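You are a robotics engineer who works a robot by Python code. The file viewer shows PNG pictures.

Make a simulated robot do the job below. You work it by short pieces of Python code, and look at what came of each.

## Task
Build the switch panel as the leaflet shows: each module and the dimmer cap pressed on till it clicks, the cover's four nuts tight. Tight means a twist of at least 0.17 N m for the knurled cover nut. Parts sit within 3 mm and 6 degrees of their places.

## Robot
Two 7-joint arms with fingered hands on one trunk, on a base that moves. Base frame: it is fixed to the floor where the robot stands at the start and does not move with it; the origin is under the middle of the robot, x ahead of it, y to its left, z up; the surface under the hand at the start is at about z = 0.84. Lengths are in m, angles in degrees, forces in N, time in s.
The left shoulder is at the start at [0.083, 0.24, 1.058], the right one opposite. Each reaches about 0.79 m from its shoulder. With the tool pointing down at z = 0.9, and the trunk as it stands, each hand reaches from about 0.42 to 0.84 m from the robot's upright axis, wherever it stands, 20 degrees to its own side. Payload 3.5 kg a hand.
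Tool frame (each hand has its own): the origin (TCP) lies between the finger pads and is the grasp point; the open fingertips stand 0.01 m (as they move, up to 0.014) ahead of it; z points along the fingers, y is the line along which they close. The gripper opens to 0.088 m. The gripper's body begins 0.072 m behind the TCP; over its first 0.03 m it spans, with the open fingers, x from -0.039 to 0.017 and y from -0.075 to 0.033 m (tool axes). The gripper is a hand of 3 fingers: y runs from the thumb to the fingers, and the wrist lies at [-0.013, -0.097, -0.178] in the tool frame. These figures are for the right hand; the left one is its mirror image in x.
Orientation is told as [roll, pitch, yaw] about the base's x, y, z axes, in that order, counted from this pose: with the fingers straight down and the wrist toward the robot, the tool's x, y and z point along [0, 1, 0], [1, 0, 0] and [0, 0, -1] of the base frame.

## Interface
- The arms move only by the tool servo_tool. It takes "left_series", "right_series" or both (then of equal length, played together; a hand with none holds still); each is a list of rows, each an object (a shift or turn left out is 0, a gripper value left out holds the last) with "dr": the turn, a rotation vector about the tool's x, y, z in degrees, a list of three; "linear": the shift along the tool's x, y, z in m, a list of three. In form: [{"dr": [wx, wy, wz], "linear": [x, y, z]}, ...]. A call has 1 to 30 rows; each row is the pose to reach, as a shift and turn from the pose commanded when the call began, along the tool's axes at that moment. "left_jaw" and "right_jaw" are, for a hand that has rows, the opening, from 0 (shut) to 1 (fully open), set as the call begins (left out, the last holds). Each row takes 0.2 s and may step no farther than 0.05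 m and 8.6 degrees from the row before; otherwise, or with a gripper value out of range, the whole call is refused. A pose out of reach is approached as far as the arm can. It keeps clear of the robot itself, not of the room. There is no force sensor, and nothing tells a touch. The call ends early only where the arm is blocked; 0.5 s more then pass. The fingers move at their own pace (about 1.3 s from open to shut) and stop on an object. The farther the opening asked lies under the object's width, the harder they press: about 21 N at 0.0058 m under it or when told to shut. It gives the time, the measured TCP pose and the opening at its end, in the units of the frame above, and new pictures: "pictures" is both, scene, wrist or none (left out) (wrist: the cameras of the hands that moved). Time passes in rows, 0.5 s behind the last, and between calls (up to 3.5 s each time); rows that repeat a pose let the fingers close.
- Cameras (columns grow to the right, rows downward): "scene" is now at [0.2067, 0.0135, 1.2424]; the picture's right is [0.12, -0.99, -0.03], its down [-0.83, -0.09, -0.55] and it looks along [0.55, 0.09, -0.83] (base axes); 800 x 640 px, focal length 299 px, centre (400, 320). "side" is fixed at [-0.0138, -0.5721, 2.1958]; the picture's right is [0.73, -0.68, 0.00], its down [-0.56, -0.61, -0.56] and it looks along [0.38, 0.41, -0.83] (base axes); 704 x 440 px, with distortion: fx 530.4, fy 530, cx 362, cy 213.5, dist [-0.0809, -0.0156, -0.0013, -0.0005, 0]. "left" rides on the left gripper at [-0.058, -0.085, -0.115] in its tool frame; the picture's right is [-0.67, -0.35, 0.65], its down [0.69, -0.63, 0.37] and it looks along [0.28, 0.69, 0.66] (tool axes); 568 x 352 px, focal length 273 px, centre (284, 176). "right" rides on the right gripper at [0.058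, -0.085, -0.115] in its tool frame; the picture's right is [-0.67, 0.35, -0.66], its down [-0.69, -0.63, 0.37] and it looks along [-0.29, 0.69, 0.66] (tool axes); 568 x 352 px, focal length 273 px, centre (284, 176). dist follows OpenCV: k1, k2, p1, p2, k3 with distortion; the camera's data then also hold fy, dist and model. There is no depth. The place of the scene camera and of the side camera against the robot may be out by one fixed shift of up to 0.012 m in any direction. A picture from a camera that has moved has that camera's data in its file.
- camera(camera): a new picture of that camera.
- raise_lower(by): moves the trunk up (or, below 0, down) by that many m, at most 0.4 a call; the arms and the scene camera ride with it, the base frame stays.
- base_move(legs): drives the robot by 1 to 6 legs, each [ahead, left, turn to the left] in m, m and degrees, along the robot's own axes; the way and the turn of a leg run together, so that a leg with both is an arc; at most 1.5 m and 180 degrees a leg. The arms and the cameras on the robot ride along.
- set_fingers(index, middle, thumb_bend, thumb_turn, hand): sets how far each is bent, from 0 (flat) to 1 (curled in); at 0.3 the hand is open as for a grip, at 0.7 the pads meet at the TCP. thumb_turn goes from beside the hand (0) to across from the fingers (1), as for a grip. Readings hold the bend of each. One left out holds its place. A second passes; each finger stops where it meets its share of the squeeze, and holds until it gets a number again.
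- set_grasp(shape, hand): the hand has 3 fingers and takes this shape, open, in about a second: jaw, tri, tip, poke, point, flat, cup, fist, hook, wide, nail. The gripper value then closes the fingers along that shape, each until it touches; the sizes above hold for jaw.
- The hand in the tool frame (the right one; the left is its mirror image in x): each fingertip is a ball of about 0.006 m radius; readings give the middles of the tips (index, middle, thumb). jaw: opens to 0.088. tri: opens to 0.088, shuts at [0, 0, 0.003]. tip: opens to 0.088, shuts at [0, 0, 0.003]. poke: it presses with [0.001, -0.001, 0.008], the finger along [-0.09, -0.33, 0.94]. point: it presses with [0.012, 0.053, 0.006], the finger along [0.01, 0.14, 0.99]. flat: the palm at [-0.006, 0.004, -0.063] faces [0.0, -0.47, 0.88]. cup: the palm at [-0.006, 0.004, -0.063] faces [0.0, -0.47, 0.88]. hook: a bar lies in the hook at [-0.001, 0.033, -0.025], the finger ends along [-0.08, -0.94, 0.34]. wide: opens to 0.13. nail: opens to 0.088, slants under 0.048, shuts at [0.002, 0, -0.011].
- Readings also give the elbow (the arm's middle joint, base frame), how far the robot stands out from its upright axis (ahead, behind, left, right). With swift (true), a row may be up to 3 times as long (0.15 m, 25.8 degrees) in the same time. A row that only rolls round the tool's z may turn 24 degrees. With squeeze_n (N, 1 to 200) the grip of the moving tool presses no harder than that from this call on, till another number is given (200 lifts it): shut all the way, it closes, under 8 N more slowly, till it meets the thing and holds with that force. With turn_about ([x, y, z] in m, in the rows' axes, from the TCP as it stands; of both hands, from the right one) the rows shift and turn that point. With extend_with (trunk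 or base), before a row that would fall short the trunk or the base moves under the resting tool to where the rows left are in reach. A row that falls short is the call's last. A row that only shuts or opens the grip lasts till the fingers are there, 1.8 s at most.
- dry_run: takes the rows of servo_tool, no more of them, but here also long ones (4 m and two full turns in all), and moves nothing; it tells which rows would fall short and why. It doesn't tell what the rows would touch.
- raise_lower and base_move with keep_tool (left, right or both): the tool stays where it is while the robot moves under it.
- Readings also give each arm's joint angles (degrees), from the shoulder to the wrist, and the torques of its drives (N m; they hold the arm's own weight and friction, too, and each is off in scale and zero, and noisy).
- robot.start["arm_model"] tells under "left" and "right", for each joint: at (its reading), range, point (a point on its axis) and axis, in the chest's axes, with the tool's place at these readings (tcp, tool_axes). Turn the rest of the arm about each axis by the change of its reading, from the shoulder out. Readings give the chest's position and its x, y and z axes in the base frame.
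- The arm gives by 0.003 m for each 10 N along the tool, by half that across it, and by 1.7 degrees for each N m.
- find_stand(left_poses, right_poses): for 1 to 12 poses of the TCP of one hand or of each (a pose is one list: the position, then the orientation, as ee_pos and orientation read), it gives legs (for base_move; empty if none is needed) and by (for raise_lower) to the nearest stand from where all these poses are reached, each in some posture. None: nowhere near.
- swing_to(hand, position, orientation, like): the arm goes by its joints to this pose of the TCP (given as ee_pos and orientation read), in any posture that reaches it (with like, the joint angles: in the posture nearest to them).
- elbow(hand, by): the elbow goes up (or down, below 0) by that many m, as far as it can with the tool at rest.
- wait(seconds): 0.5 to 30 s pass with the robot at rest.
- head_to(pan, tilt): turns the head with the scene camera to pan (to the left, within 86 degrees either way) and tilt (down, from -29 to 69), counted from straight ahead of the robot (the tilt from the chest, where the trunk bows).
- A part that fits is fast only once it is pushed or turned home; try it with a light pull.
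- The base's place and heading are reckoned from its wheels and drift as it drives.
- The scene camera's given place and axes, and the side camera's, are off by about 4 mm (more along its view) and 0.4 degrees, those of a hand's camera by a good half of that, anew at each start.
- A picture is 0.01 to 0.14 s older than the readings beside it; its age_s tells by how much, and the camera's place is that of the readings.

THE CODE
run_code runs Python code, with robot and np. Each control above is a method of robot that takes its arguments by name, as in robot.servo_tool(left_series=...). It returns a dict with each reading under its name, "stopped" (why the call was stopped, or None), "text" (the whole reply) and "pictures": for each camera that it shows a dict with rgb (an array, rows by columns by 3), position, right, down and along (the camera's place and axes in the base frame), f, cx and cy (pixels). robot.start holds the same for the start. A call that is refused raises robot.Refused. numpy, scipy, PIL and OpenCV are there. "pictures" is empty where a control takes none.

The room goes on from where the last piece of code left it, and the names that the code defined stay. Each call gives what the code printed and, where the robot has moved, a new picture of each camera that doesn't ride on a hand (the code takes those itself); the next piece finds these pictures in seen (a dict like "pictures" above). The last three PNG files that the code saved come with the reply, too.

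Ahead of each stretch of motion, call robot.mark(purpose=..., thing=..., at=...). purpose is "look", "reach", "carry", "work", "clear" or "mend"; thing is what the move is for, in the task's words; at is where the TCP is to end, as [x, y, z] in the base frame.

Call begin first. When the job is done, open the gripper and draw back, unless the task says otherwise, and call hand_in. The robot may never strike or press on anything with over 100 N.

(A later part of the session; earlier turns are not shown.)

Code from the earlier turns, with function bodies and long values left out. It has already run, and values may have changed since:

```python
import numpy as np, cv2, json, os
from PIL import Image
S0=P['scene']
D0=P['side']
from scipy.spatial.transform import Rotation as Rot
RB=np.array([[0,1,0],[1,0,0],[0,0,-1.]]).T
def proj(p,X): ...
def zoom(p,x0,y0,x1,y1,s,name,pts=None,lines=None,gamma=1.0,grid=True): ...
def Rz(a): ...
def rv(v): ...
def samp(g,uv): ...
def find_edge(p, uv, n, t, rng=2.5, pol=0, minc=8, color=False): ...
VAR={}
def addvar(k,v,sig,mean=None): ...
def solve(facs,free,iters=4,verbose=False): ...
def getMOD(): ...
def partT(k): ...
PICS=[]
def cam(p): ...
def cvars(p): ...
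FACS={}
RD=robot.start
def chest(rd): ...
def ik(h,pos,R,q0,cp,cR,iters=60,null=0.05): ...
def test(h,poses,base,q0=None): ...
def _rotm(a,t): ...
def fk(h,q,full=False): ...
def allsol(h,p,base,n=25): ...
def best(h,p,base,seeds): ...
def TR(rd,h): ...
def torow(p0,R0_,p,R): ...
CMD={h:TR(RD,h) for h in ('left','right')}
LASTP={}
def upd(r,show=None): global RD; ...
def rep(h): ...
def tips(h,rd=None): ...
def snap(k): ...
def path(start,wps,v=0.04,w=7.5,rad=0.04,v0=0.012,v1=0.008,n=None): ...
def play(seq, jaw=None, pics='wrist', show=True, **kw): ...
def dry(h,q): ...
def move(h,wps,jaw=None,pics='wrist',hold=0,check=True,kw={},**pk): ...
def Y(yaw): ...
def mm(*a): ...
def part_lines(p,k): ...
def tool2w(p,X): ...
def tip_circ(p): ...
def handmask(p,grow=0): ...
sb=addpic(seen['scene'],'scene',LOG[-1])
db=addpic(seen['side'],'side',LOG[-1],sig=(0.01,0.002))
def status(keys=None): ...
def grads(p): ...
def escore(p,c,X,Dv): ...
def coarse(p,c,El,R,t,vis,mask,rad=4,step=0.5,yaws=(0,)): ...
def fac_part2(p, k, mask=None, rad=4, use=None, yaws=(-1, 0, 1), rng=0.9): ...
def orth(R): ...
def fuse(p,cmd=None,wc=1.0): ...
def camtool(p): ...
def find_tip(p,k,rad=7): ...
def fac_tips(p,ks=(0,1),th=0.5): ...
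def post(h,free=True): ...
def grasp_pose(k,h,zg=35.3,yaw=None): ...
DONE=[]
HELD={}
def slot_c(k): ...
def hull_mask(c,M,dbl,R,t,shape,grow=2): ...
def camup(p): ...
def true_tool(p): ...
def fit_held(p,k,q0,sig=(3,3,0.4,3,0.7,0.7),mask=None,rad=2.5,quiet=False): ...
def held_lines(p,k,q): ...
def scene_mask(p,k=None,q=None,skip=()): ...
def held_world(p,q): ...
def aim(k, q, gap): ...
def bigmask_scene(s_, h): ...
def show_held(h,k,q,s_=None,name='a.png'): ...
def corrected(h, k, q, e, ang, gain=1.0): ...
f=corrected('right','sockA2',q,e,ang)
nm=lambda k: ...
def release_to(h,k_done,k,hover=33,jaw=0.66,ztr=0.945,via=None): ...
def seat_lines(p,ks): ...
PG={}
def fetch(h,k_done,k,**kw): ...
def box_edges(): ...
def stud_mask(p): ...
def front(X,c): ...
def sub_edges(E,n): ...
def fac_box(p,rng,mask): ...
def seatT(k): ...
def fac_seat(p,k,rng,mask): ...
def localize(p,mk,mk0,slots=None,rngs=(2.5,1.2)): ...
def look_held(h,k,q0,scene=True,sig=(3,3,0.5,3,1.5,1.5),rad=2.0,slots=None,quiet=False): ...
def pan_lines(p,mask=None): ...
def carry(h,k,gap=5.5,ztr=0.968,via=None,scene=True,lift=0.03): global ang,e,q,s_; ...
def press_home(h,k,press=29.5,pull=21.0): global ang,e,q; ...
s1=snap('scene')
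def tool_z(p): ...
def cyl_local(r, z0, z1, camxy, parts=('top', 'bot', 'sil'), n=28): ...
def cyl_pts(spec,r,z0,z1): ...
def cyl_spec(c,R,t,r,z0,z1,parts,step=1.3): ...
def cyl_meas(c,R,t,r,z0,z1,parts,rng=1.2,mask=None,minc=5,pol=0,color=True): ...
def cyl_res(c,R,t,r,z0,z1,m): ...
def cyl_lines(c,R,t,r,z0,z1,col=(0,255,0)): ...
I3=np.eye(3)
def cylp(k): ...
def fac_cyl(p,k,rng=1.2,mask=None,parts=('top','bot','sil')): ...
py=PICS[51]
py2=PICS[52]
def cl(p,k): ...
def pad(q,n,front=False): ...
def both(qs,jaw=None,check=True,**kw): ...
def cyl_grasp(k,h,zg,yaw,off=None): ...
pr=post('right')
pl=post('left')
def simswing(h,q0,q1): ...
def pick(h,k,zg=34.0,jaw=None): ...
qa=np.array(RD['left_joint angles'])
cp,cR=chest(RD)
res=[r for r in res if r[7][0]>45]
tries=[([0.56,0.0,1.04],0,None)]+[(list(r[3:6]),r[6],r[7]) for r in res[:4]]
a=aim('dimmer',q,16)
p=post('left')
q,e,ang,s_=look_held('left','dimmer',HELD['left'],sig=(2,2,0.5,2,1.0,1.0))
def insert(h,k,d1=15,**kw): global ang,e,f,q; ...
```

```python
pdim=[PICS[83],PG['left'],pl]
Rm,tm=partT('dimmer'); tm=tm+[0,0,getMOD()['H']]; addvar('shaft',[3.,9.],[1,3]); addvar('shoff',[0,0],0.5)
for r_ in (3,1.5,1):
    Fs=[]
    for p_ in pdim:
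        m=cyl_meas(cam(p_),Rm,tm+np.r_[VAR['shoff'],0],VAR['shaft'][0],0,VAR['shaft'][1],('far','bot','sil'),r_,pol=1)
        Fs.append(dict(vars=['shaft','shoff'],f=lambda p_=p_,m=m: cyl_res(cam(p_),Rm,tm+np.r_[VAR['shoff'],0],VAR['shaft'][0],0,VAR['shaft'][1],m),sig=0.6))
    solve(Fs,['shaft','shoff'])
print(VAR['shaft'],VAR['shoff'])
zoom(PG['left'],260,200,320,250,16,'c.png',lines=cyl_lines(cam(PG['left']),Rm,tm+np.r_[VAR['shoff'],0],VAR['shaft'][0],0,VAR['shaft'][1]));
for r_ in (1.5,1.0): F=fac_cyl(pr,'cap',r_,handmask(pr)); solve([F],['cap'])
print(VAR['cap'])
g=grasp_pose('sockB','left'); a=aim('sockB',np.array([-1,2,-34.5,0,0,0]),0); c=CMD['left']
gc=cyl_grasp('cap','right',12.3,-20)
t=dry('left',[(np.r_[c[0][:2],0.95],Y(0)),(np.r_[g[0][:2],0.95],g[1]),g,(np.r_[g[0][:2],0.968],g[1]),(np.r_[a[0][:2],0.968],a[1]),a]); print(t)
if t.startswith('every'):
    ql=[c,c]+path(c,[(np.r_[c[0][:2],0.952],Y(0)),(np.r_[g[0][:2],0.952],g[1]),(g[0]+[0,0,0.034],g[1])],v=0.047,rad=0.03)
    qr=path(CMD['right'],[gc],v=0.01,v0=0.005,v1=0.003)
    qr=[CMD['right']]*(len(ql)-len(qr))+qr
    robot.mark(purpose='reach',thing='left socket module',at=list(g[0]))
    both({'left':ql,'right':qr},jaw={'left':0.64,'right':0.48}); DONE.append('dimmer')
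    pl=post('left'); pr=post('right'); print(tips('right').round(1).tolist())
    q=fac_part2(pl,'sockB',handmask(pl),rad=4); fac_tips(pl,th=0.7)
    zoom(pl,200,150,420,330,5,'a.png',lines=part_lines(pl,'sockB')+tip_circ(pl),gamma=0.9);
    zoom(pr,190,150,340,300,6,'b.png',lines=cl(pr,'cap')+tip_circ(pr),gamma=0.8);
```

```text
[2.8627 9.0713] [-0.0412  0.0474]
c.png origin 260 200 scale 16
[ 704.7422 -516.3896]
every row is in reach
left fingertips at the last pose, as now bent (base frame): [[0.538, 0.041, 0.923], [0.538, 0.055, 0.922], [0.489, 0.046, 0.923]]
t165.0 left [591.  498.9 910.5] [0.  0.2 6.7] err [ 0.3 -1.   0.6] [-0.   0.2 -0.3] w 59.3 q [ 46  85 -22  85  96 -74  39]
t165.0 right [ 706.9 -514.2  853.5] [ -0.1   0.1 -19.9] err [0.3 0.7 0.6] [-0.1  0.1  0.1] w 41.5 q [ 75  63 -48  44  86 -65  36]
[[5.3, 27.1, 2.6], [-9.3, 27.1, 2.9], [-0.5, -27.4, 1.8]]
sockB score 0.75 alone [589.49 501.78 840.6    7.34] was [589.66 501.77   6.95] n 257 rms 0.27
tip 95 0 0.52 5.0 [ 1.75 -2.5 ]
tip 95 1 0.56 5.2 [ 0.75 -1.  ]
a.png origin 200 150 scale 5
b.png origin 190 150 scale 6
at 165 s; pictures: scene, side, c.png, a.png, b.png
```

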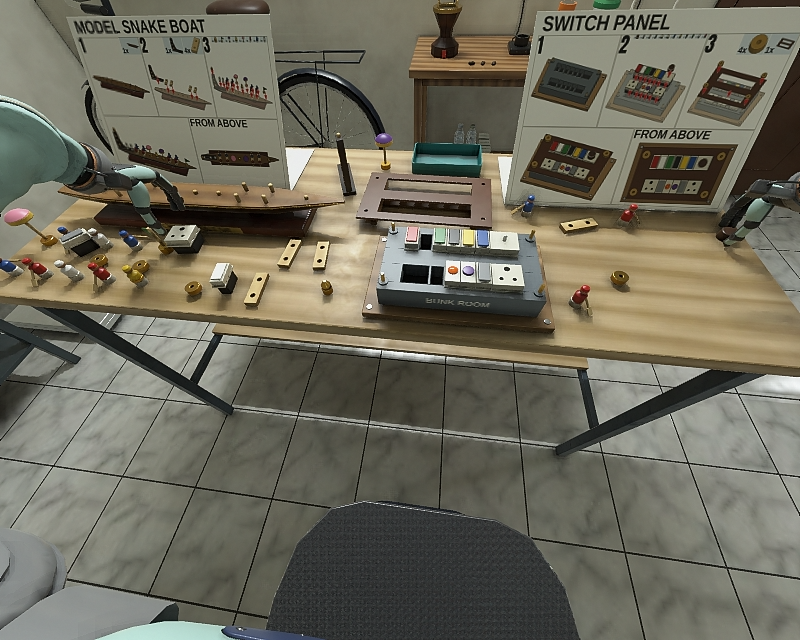

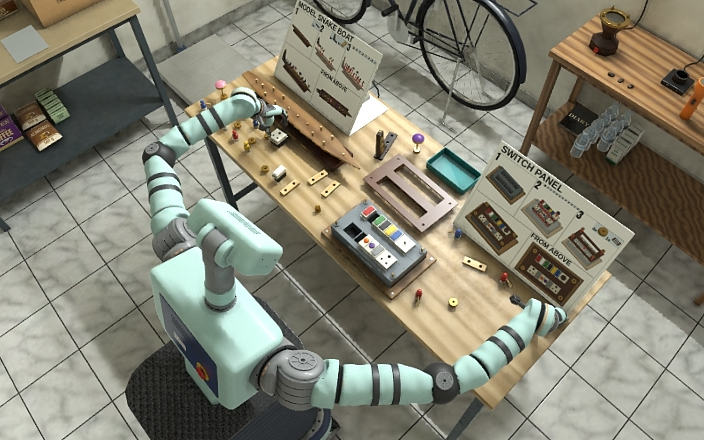

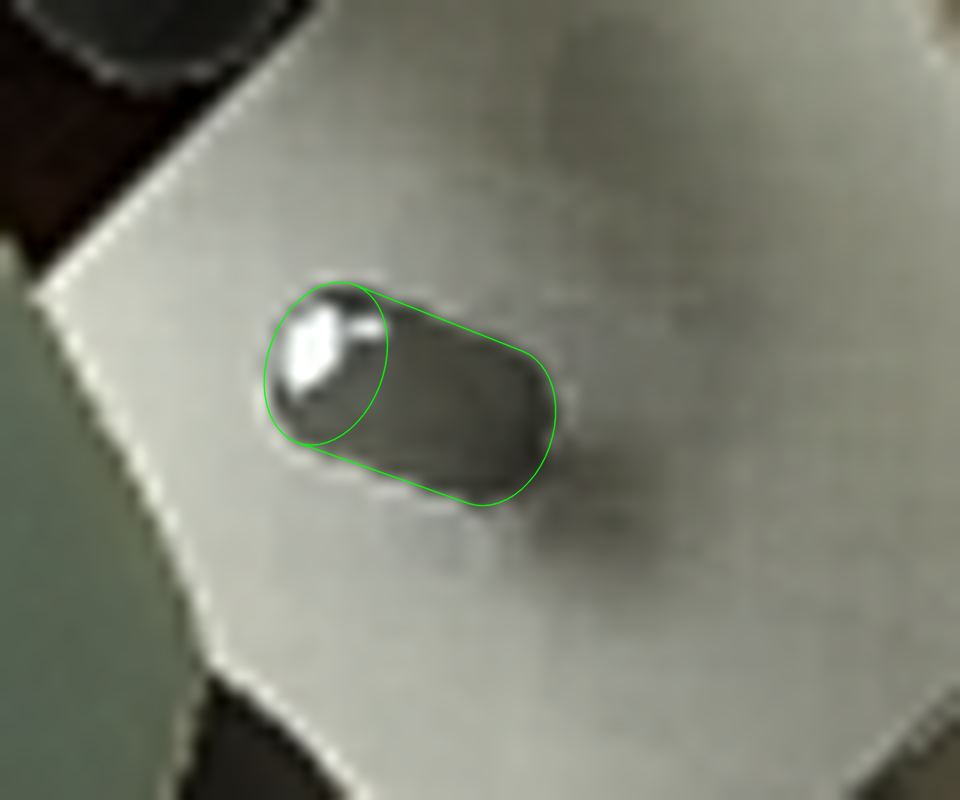

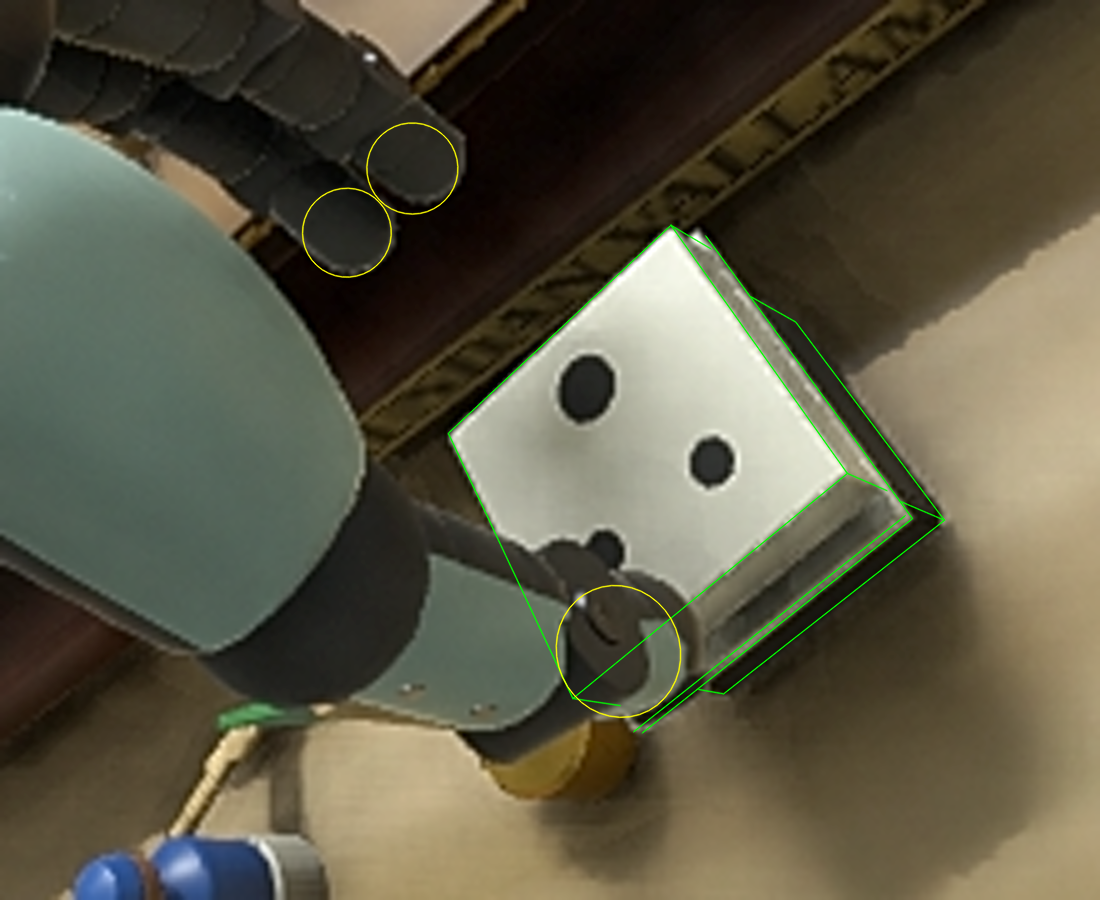

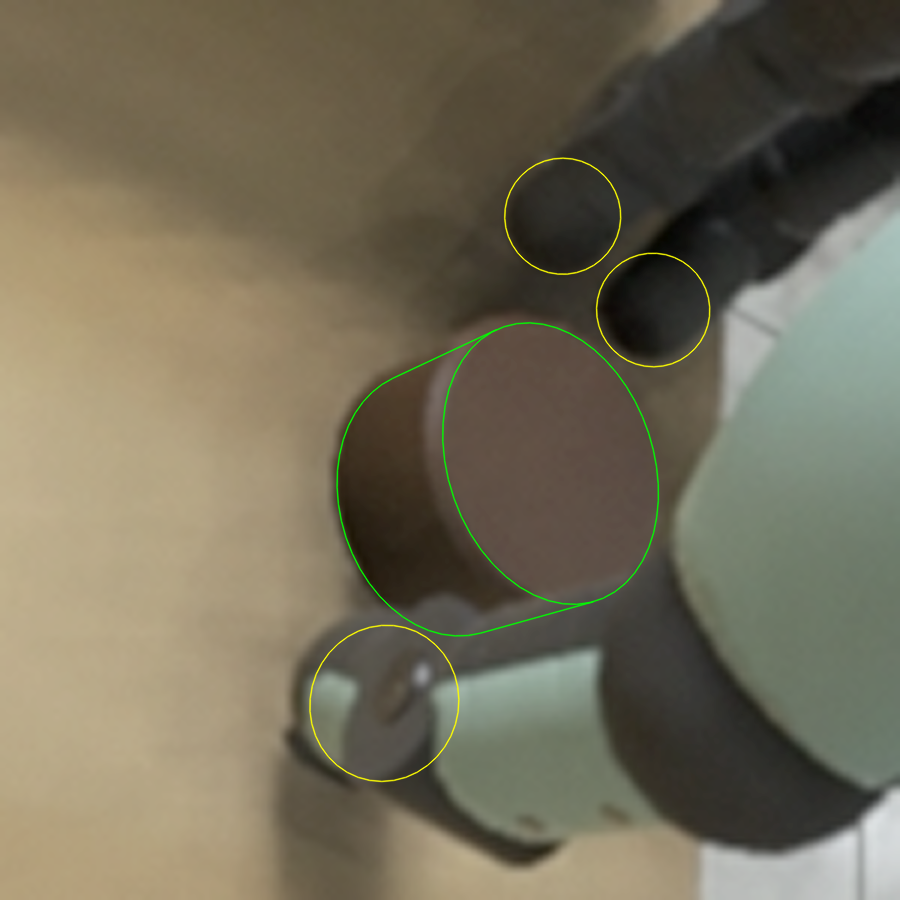

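```python
def fit_heldcyl(p,r,hh,q0,sig=(3,3,0.4,1.0,1.0),parts=('far','bot','sil'),mask=None,rngs=(3,2,1.2,1.0),z0=0,minc=3,quiet=False,vis=None):
    # q: x,y,z of the foot's centre in the hand's upright frame, roll, pitch
    c=camup(p); mask=handmask(p) if mask is None else mask; q=np.array(q0,float); sg=np.array(sig,float)
    T=lambda v:(rv([v[3],v[4],0]),v[:3])
    for r_ in rngs:
        m=cyl_meas(c,*T(q),r,z0,hh,parts,r_,mask,minc=minc)
        for it in range(4):
            f_=lambda v: cyl_res(c,*T(v),r,z0,hh,m); r0=f_(q); J=np.array([(f_(q+1e-3*e_)-r0)/1e-3 for e_ in np.eye(5)]).T
            w=1/(1+(r0/max(0.4,r_/3))**2)/0.8**2; q=q-np.linalg.solve(J.T@(J*w[:,None])+np.diag(1/sg**2),J.T@(w*r0)+(q-q0)/sg**2)
    if not quiet: print('heldcyl',q.round(2),'n',len(m['S']),'rms %.2f'%np.std(f_(q)))
    return q,m
def hc_lines(p,q,r,hh,z0=0): return cyl_lines(camup(p),rv([q[3],q[4],0]),q[:3],r,z0,hh,(255,0,255))
for r_ in (2,1.2,1.0):
    Fs=[fac_cyl(p_,'cap',r_,handmask(p_),parts=('far','bot','sil')) for p_ in (pr,PICS[81],py)]; solve(Fs,['cap','capd']+['n%d'%p_['_id'] for p_ in (pr,PICS[81],py)])
print(VAR['cap'],VAR['capd'],[np.std(F['f']()).round(2) for F in Fs])
R,t=true_tool(pr); q0=np.r_[R.T@(np.r_[VAR['cap'],VAR['zt']]-t),0,0]; print(q0)
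robot.mark(purpose='reach',thing='dimmer cap',at=list(CMD['right'][0]))
play({'right':[CMD['right']]},jaw=0.0,squeeze_n=16); p=post('right'); print(tips('right').round(1).tolist(),RD['right_bend'])
CR,CH=VAR['capd']; qc,m=fit_heldcyl(p,CR,CH,q0)
a=zoom(p,200,165,330,295,6,'b.png',lines=hc_lines(p,qc,CR,CH),pts=m['uv'][::3],gamma=0.7)
```

```text
[ 705.2694 -517.2547] [13.9392 13.9646] [np.float64(0.26), np.float64(0.25), np.float64(0.27)]
[ -0.7061  -3.0164 -12.5313   0.       0.    ]
t166.7 right [ 706.9 -514.2  853.4] [ -0.1   0.1 -19.9] err [0.3 0.7 0.5] [-0.1  0.1  0.1] w 21.8 q [ 75  63 -48  44  86 -65  36]
[[4.9, 13.4, 3.7], [-9.0, 16.2, 3.4], [-0.4, -17.4, 2.3]] [0.63, 0.6, 0.6, 1.0]
heldcyl [  1.04  -4.19 -12.51   0.06   0.08] n 30 rms 0.23
b.png origin 200 165 scale 6
at 167 s; pictures: scene, side, b.png
```

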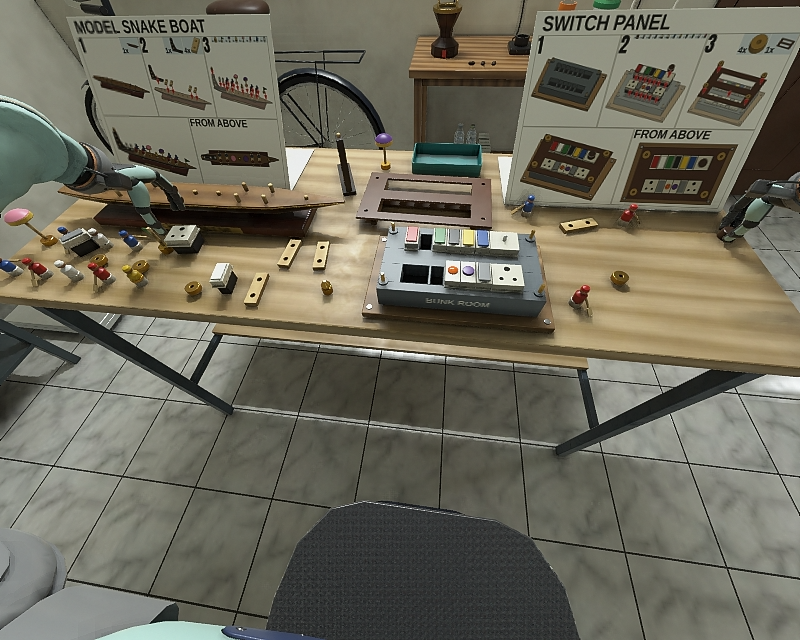

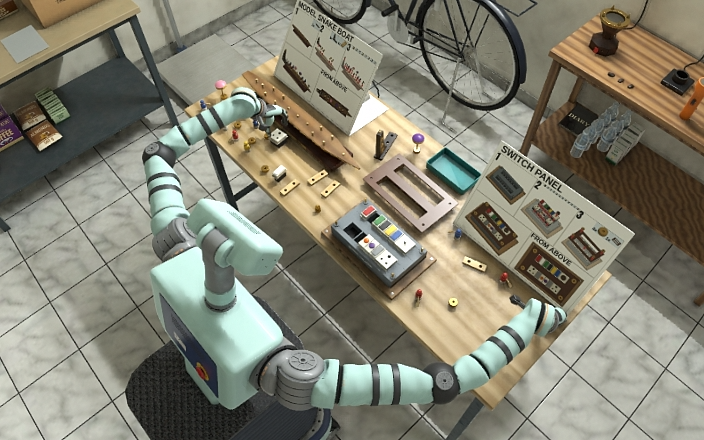

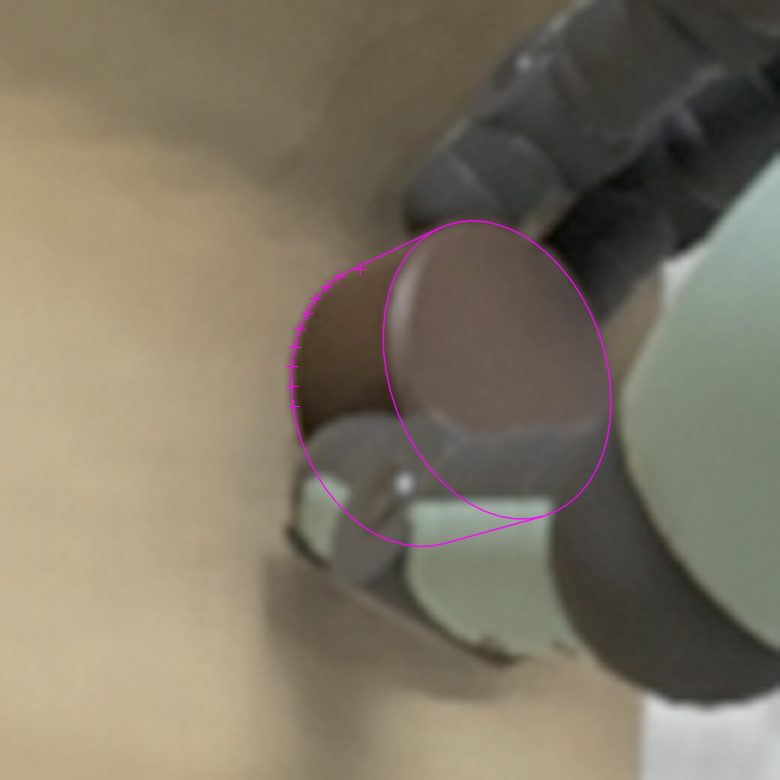

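```python
def rc_res(c,R,t,r,z0,z1,rho,m):
    if len(m['S'])==0: return np.zeros(0)
    X=(cyl_pts(m['S'],r-rho,z0+rho,z1-rho)@R.T+t)/1000; d_=X-c['position']; d_/=np.linalg.norm(d_,axis=1)[:,None]
    T=np.where(m['S'][:,2:]>0,[[0,0,1.]],np.stack([-np.sin(m['S'][:,0]),np.cos(m['S'][:,0]),0*m['S'][:,0]],1))@R.T
    N=np.cross(d_,T); N/=np.linalg.norm(N,axis=1)[:,None]; N*=np.sign(((proj(c,X+N*1e-3)-proj(c,X))*m['n']).sum(1))[:,None]
    return ((proj(c,X+N*rho/1000)-m['uv'])*m['n']).sum(1)
def rc_meas(c,R,t,r,z0,z1,rho,parts=('far','bot','sil'),rng=1.2,mask=None,minc=4,pol=0):
    S,T=cyl_spec(c,R,t,r-rho,z0+rho,z1-rho,parts); X=(cyl_pts(S,r-rho,z0+rho,z1-rho)@R.T+t)/1000; T=T@R.T
    d_=X-c['position']; d_/=np.linalg.norm(d_,axis=1)[:,None]; N=np.cross(d_,T); N/=np.linalg.norm(N,axis=1)[:,None]
    cen=((np.stack([0*S[:,0],0*S[:,0],z0+rho+(z1-z0-2*rho)*S[:,1]],1))@R.T+t)/1000; N*=np.sign(((X-cen)*N).sum(1))[:,None]
    X=X+N*rho/1000; uv=proj(c,X); tt=proj(c,X+T*1e-4)-uv; tt/=np.linalg.norm(tt,axis=1)[:,None]; n=np.stack([tt[:,1],-tt[:,0]],1); n*=np.sign(((proj(c,X+N*1e-3)-uv)*n).sum(1))[:,None]
    off,st,ok=find_edge(c,uv,n,tt,rng,pol*np.ones(len(uv)),minc,not pol)
    if mask is not None: ok&=samp(mask.astype(float),uv)<0.01
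    return dict(S=S[ok],uv=(uv+off[:,None]*n)[ok],n=n[ok],pred=uv)
addvar('capr',[14,15,2.],[2,2,1])
def capP(): v=VAR['capr']; return I3,np.r_[VAR['cap'],VAR['zt']],v[0],0,v[1],v[2]
for k_ in [k_ for k_ in FACS if k_[1]=='cap']: del FACS[k_]
hp=(pr,PICS[81],py,py2); sp=(S0,sb,D0,db,s1)
for p_ in hp: VAR['n%d'%p_['_id']][:]=0
for r_ in (2,1.2,1.0):
    Fs=[]
    for p_ in hp+sp[:4]:
        m=rc_meas(cam(p_),*capP(),rng=r_ if p_['_cam']=='right' else 0.8,mask=handmask(p_) if p_['_cam']=='right' else None)
        Fs.append(dict(vars=cvars(p_)+['cap','capr'],f=lambda p_=p_,m=m: rc_res(cam(p_),*capP(),m),sig=0.7,m=m))
    sd=solve(Fs,['cap','capr']+['n%d'%p_['_id'] for p_ in hp])
status(['cap','capr']+['n%d'%p_['_id'] for p_ in hp]); print([(len(F['m']['S']),np.std(F['f']()).round(2)) for F in Fs])
a=zoom(pr,235,190,325,270,9,'a.png',pts=Fs[0]['m']['pred'][::2],gamma=0.7); b=zoom(py2,270,272,360,352,9,'a.png',pts=Fs[3]['m']['pred'][::2],gamma=0.7); Image.fromarray(np.hstack([a,b])).save('a.png')
R,t=true_tool(pr); q0=np.r_[R.T@(np.r_[VAR['cap'],VAR['zt']]-t),0,0]; print(q0)
```

```text
cap [ 704.91 -516.36] [0.28 0.29]
capr [13.81 15.61  1.2 ] [0.12 0.52 0.46]
n94 [-0.01 -0.03 -0.01  0.01 -0.    0.01] [0.29 0.3  0.48 0.09 0.09 0.1 ]
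n81 [-0.32 -0.24  0.03  0.03 -0.04  0.02] [0.32 0.33 0.46 0.09 0.09 0.1 ]
n51 [-0.13  0.07 -0.08 -0.02 -0.02  0.01] [0.34 0.39 0.46 0.08 0.08 0.1 ]
n52 [-0.01  0.04  0.06 -0.01 -0.01 -0.  ] [0.32 0.37 0.45 0.08 0.09 0.1 ]
[(60, np.float64(0.26)), (62, np.float64(0.26)), (49, np.float64(0.28)), (62, np.float64(0.2)), (25, np.float64(0.23)), (25, np.float64(0.2)), (23, np.float64(0.29)), (23, np.float64(0.29))]
a.png origin 235 190 scale 9
a.png origin 270 272 scale 9
[ -1.3184  -2.5139 -12.4777   0.       0.    ]
at 167 s; pictures: a.png
```

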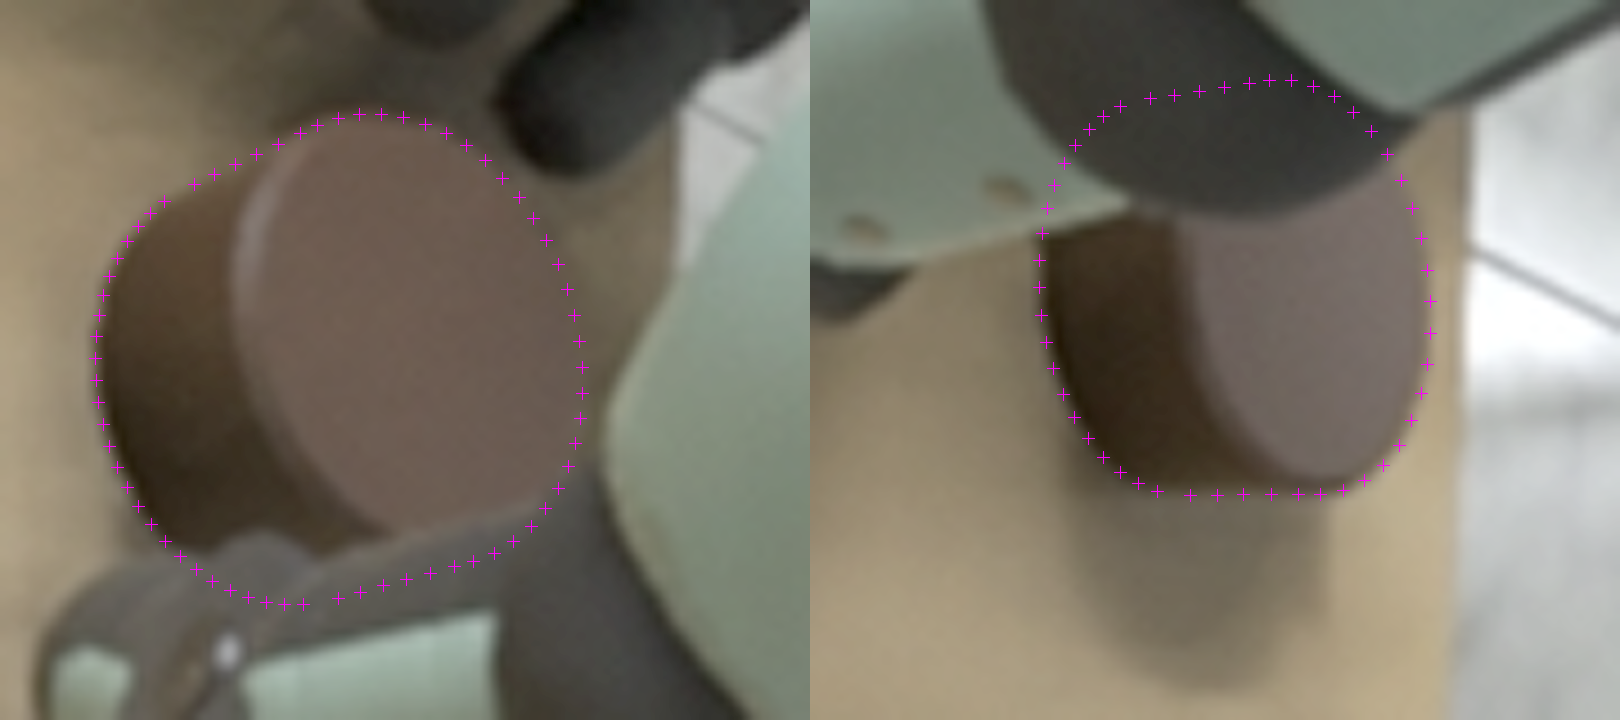

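```python
def thumbmask(p,grow=0):
    h=p['_cam']; c=camtool(p); T=tips(h,p['_rd'])/1000; m=np.zeros((352,568),np.uint8); fx=(lambda q:[(x,y) for x,y in q]) if h=='right' else (lambda q:[(568-x,y) for x,y in q])
    cv2.fillPoly(m,[np.array(fx([(568,160),(520,175),(440,122),(385,110),(360,118),(358,165),(335,178),(312,205),(300,230),(286,248),(284,275),(300,298),(335,292),(412,246),(495,345),(568,352)]),np.int32)],1)
    uv=proj(c,T); I=lambda u:(int(round(u[0])),int(round(u[1])))
    b=np.array(fx([(310,262)])[0]); cv2.line(m,I(uv[2]+[0,-3]),I(b),1,34+grow); cv2.line(m,I(uv[2]*0.7+b*0.3+[0,-4]),I(b),1,46+grow)
    return m
def cylT(v): return rv([v[3],v[4],0]),np.array(v[:3])
def fit_rc(p,dims,q0,sig=(3,3,0.4,1.0,1.0),mask=None,rngs=(3,2,1.2,1.0),minc=3,parts=('far','bot','sil')):
    c=camup(p); mask=thumbmask(p) if mask is None else mask; addvar('held',q0,sig)
    for r_ in rngs:
        m=rc_meas(c,*cylT(VAR['held']),*dims,parts=parts,rng=r_,mask=mask,minc=minc)
        F=dict(vars=['held'],f=lambda m=m: rc_res(camup(p),*cylT(VAR['held']),*dims,m),sig=0.8,c=max(0.4,r_/3),m=m); solve([F],['held'])
    print('held',VAR['held'].round(2),'n',len(m['S']),'rms %.2f'%np.std(F['f']())); return VAR['held'].copy(),F
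CD=(VAR['capr'][0],0,VAR['capr'][1],VAR['capr'][2])
p=LASTP['right']; qc,F=fit_rc(p,CD,q0)
def shaft_top(): R,t=seatT('dimmer'); return t+[0,0,VAR['mod'][7]+9.3]
st=shaft_top(); print(st)
a=((st+[0,0,7]-qc[:3])/1000,Y(0)); c=CMD['right']
robot.mark(purpose='carry',thing='dimmer cap',at=list(a[0]-[0,0,0.016]))
move('right',[(np.r_[c[0][:2]-[0.01,0],0.955],c[1]),(np.r_[a[0][:2],0.96],a[1]),a],v=0.042,rad=0.035,v1=0.005)
p=post('right'); print(tips('right').round(1).tolist(),RD['right_bend']); qc2,F=fit_rc(p,CD,qc,sig=(3,3,0.5,2,2))
def cyl_mask(c,R,t,r,z0,z1,shape,grow=2):
    th=np.linspace(0,2*np.pi,24); X=np.array([(r*np.cos(a),r*np.sin(a),z) for a in th for z in(z0,z1)])@R.T+t; m=np.zeros(shape,np.uint8)
    cv2.fillConvexPoly(m,cv2.convexHull(np.round(proj(c,X/1000)-0.5).astype(np.int32)),1); return cv2.dilate(m,np.ones((2*grow+1,2*grow+1),np.uint8))
cm=cyl_mask(camup(p),*cylT(qc2),14,0,16,(352,568))
Fs=localize(p,scene_mask(p)|cm,handmask(p)|cm); print(VAR['n%d'%p['_id']],[len(x['m']['I']) for x in Fs])
Rd,td=seatT('dimmer'); td=td+[0,0,VAR['mod'][7]]
zoom(p,170,150,350,320,7,'a.png',lines=pan_lines(p,handmask(p))+cyl_lines(cam(p),Rd,td,2.9,0,9.1),pts=F['m']['pred'][::2],gamma=0.8);
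s_=snap('scene'); zoom(s_,470,195,545,270,12,'b.png',gamma=0.8);
```

```text
held [  0.52  -3.65 -12.42   0.13  -0.18] n 66 rms 0.26
[588.6679 -90.4421 913.7478]
t171.3 right [588.7 -87.3 933.7] [ 0.1  0.3 -0.2] err [ 0.6 -0.5  0.5] [ 0.1  0.3 -0.2] w 19.8 q [  93   51  -62  104   89 -104  105]
[[5.0, 12.9, 3.5], [-8.9, 16.8, 3.9], [-0.4, -17.4, 2.3]] [0.64, 0.6, 0.6, 1.0]
held [  0.59  -4.59 -12.41   1.24  -0.79] n 60 rms 0.36
[ 0.2411  0.0133  0.5266 -0.0486  0.0104  0.0416] [35, 117, 44, 16, 26, 48, 36, 40, 42, 87, 86, 40]
a.png origin 170 150 scale 7
b.png origin 470 195 scale 12
at 171 s; pictures: scene, side, a.png, b.png
```

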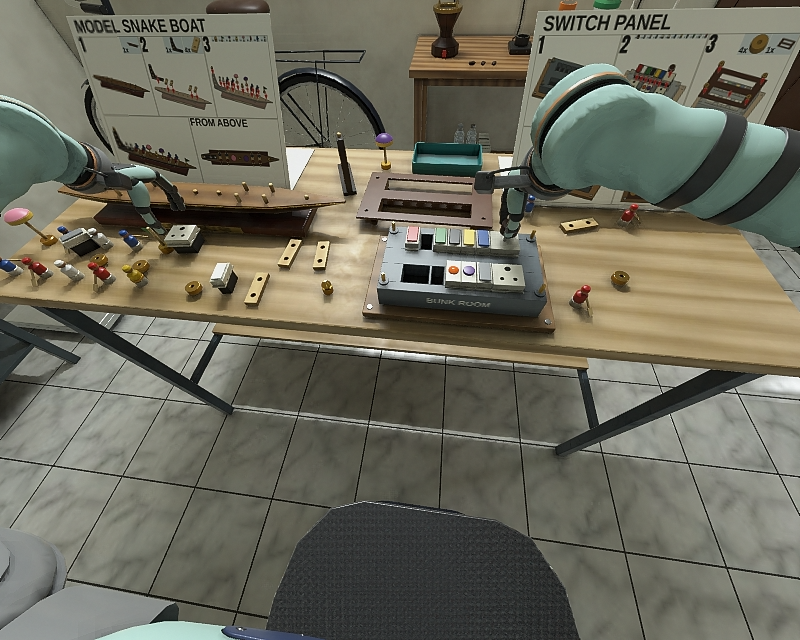

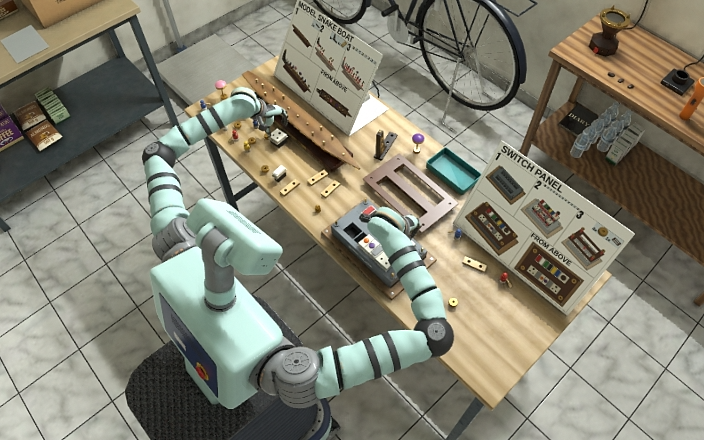

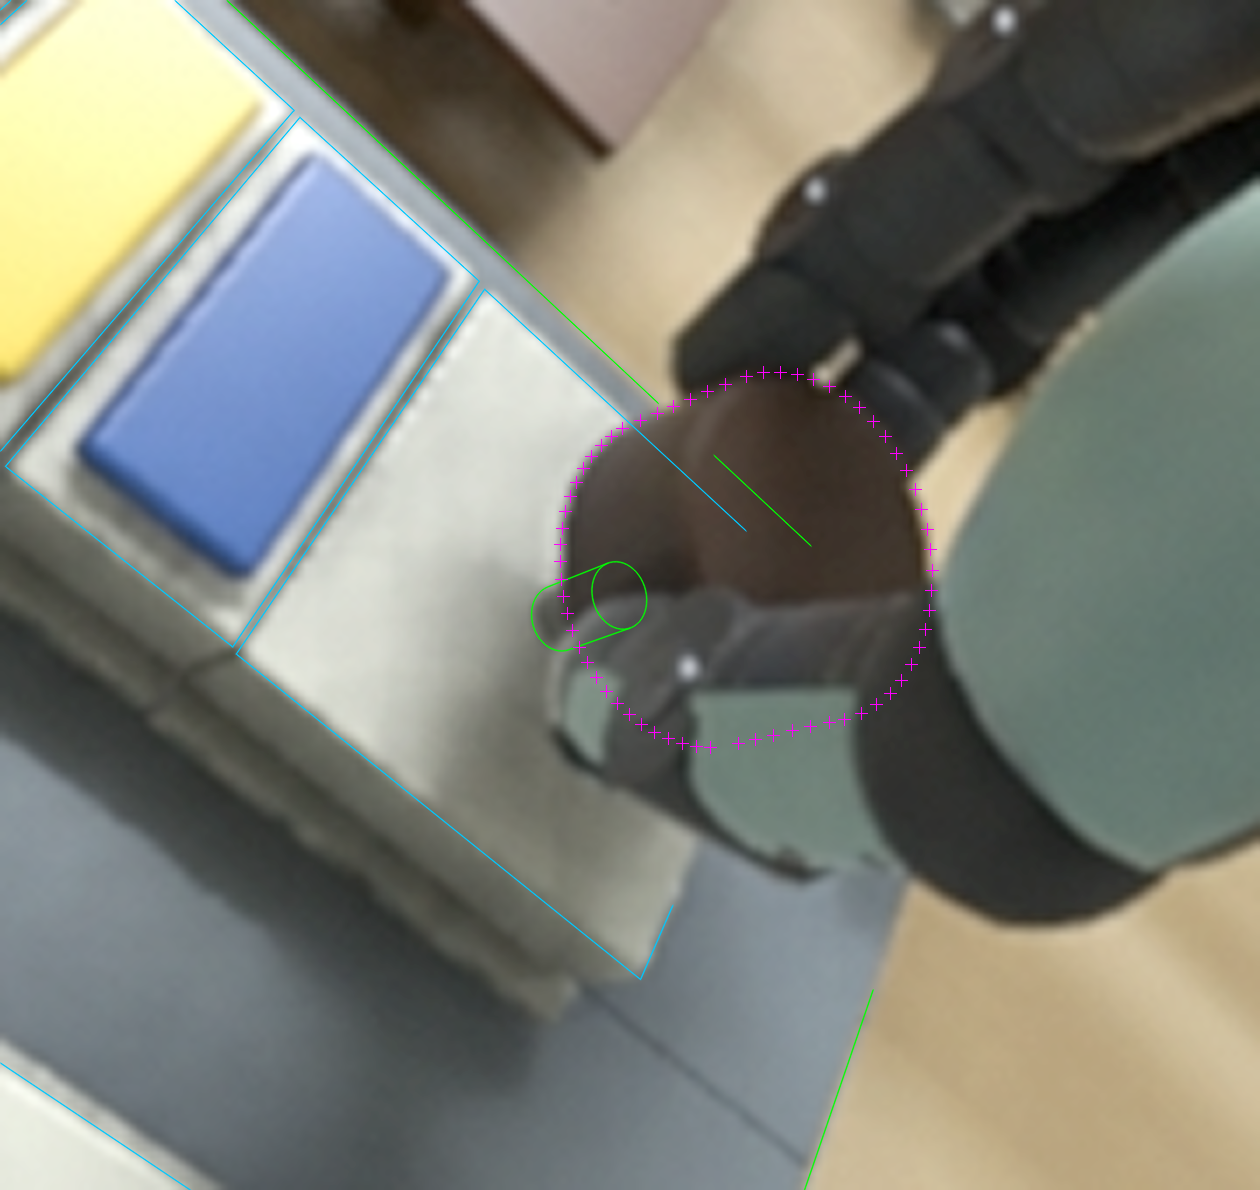

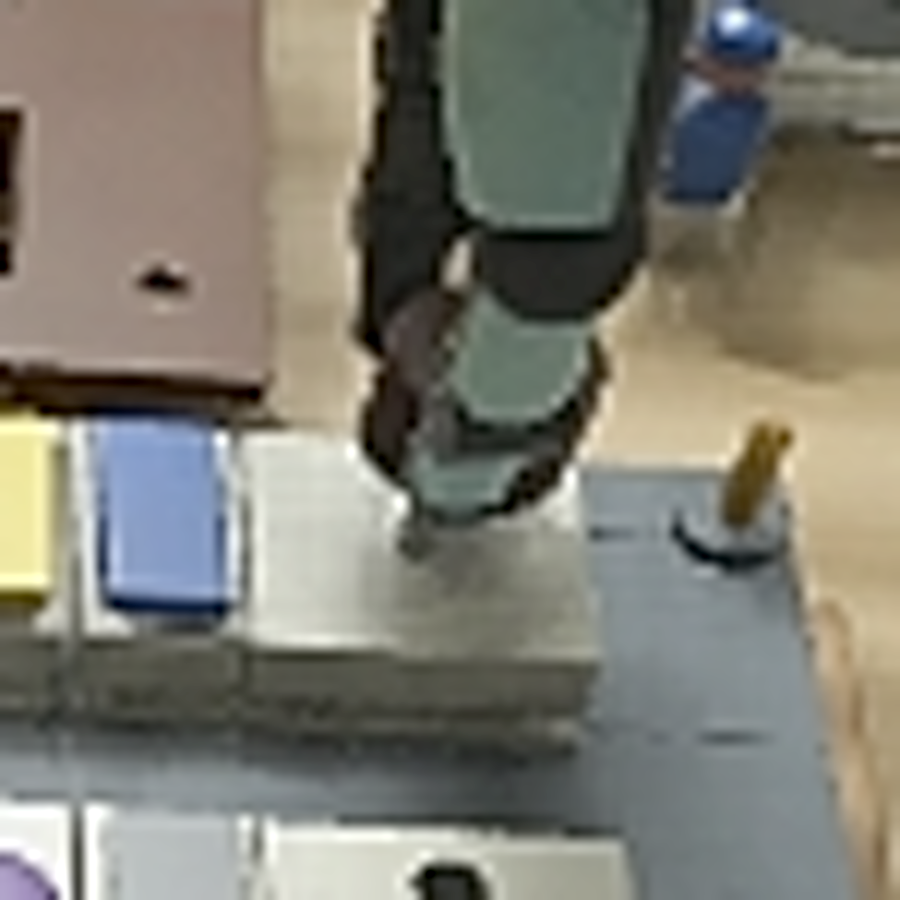

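```python
def held_w(p,v): R,t=true_tool(p); Rm,tm=cylT(v); return R@Rm,R@tm+t
bm=bigmask_scene(s_,'right'); Rw,tw=held_w(p,qc2); b2=bm|cyl_mask(cam(s_),Rw,tw,14,0,16,bm.shape,1)
F2=localize(s_,b2|scene_mask(s_),b2,rngs=(1.2,))
seats=[k for k in VAR if k.startswith('seat_')]
sd=solve(list(FACS.values()),seats+['n%d'%p['_id'],'n%d'%s_['_id']],iters=2); status(seats)
thm=np.zeros_like(bm); t_,R_=TR(RD,'right'); u=proj(cam(s_),[R_@(tips('right')[2]/1000)+t_,R_@np.array([0,-0.04,-0.04])+t_]); cv2.line(thm,tuple(np.round(u[0]).astype(int)),tuple(np.round(u[1]).astype(int)),1,11)
addvar('held',qc2,(3,3,0.7,2,2),np.r_[qc2[:2],qc[2],0,0])
for r_ in (1.2,0.9):
    m2=rc_meas(cam(s_),*held_w(p,VAR['held']),*CD,parts=('bot','sil','far'),rng=r_,mask=thm,minc=25,pol=1)
    G=dict(vars=['held'],f=lambda: rc_res(cam(s_),*held_w(p,VAR['held']),*CD,m2),sig=0.5)
    sd=solve([F,G],['held'])
print(VAR['held'],sd['held'],len(m2['S']),G['f']().round(2))
qc3=VAR['held'].copy(); Rw,tw=held_w(p,qc3); e=tw-shaft_top(); ang=np.degrees(Rot.from_matrix(Rw).as_rotvec()); print(e,ang)
zoom(s_,490,205,530,250,20,'b.png',gamma=0.8,pts=m2['uv'],lines=[m2['pred'][i:i+2] for i in range(len(m2['pred'])-1)]+cyl_lines(cam(s_),Rd,td,2.9,0,9.1));
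```

```text
seat_sockA2 [0.01 0.25 0.89] [0.04 0.06 0.17]
seat_greyR [0.26 0.   0.05] [0.07 0.4  0.44]
seat_purple [ 0.03 -0.    0.36] [0.04 0.4  0.34]
seat_orange [-0.02  0.03 -0.1 ] [0.03 0.02 0.11]
seat_blue [ 0.22 -0.09  0.5 ] [0.07 0.27 0.46]
seat_yellow [0.23 0.   0.08] [0.07 0.4  0.44]
seat_black [0.19 0.02 0.23] [0.08 0.39 0.47]
seat_green [0.36 0.17 0.16] [0.09 0.13 0.35]
seat_red [0.2  0.13 0.16] [0.15 0.14 0.37]
seat_dimmer [ 0.26  0.03 -0.  ] [0.16 0.29 0.45]
[  0.6566  -4.675  -12.5311   1.0355  -0.6173] [0.5778 0.3115 0.5852 1.2156 1.5032] 8 [ 0.2   0.14  0.11 -0.06 -0.    0.11  0.19 -0.34]
[ 0.8285 -1.7494  6.9447] [ 1.1412 -0.3881 -0.1815]
b.png origin 490 205 scale 20
at 171 s; pictures: b.png
```

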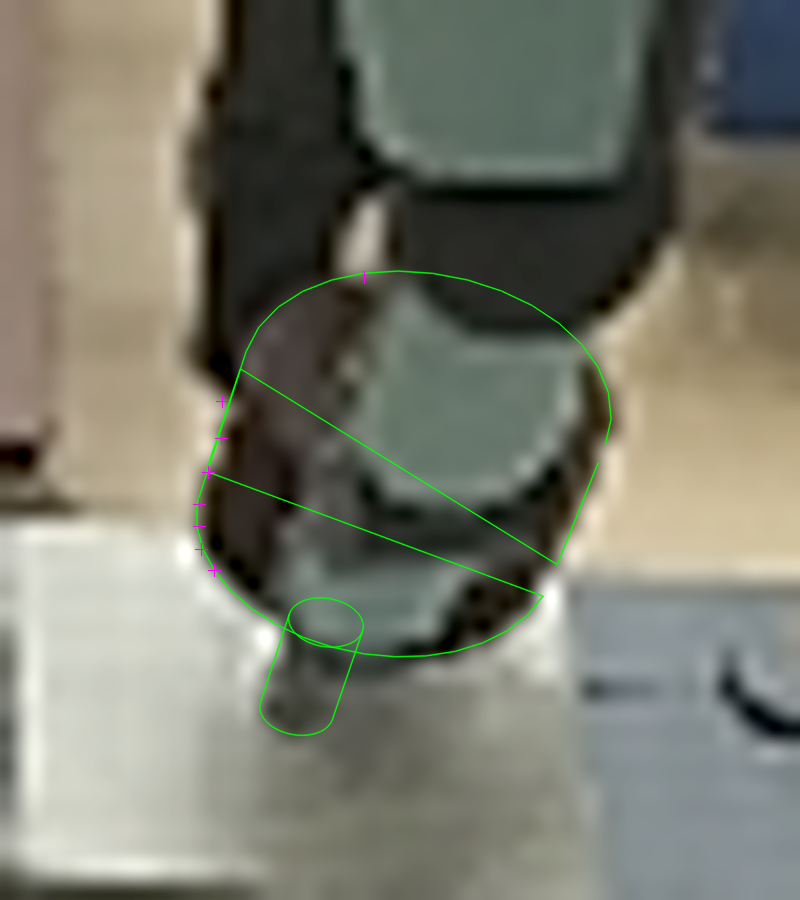

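```python
def corrected_c(h,v,e,ang,gain=0.6):
    c,Rc_=CMD[h]; tm=np.array(v[:3]); Ru=Rc_@RB.T; foot=c*1000+Ru@tm; R2=rv(-np.array([ang[0],ang[1],0])*gain)@Ru
    return lambda d: ((foot-e+[0,0,-d]-R2@tm)/1000,R2@RB)
f=corrected_c('right',qc3,e+[0.2,-0.1,0],ang); t0=np.array(RD['right_joint torques'])
robot.mark(purpose='carry',thing='dimmer cap',at=list(f(9)[0]))
play({'right':[f(d) for d in (-4.5,-2,0.5,3,5)]})
def look_cap(v0):
    p=post('right',False); print(tips('right').round(1).tolist(),'torque change',(np.array(RD['right_joint torques'])-t0).round(1))
    v,F=fit_rc(p,CD,v0,sig=(1.5,1.5,0.5,2,2),rngs=(2,1.2,1.0)); cm=cyl_mask(camup(p),*cylT(v),14,0,16,(352,568))
    localize(p,scene_mask(p)|cm,handmask(p)|cm); Rw,tw=held_w(p,v); print('foot-shaft top',(tw-shaft_top()).round(2),np.degrees(Rot.from_matrix(Rw).as_rotvec()).round(1),'tool z',true_tool(p)[1][2].round(2))
    zoom(p,190,160,340,310,7,'a.png',lines=pan_lines(p,handmask(p)),pts=F['m']['pred'][::2],gamma=0.8); return v
qc4=look_cap(qc3)
```

```text
t172.8 right [588.2 -85.1 921.7] [-0.8  0.3 -0.1] err [ 1.  -0.3  0.5] [-0.1  0.1 -0.1] w 19.8 q [  92   50  -63  104   88 -104  106]
[[5.0, 12.9, 3.5], [-8.9, 16.8, 3.9], [-0.4, -17.4, 2.3]] torque change [-0.2  0.1 -0.3 -0.1 -0.   0.   0. ]
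held [  0.76  -4.66 -12.45   0.67  -1.32] n 61 rms 0.36
foot-shaft top [-0.41  0.04 -4.59] [-0.1 -1.  -0.2] tool z 921.55
a.png origin 190 160 scale 7
at 173 s; pictures: scene, side, a.png
```

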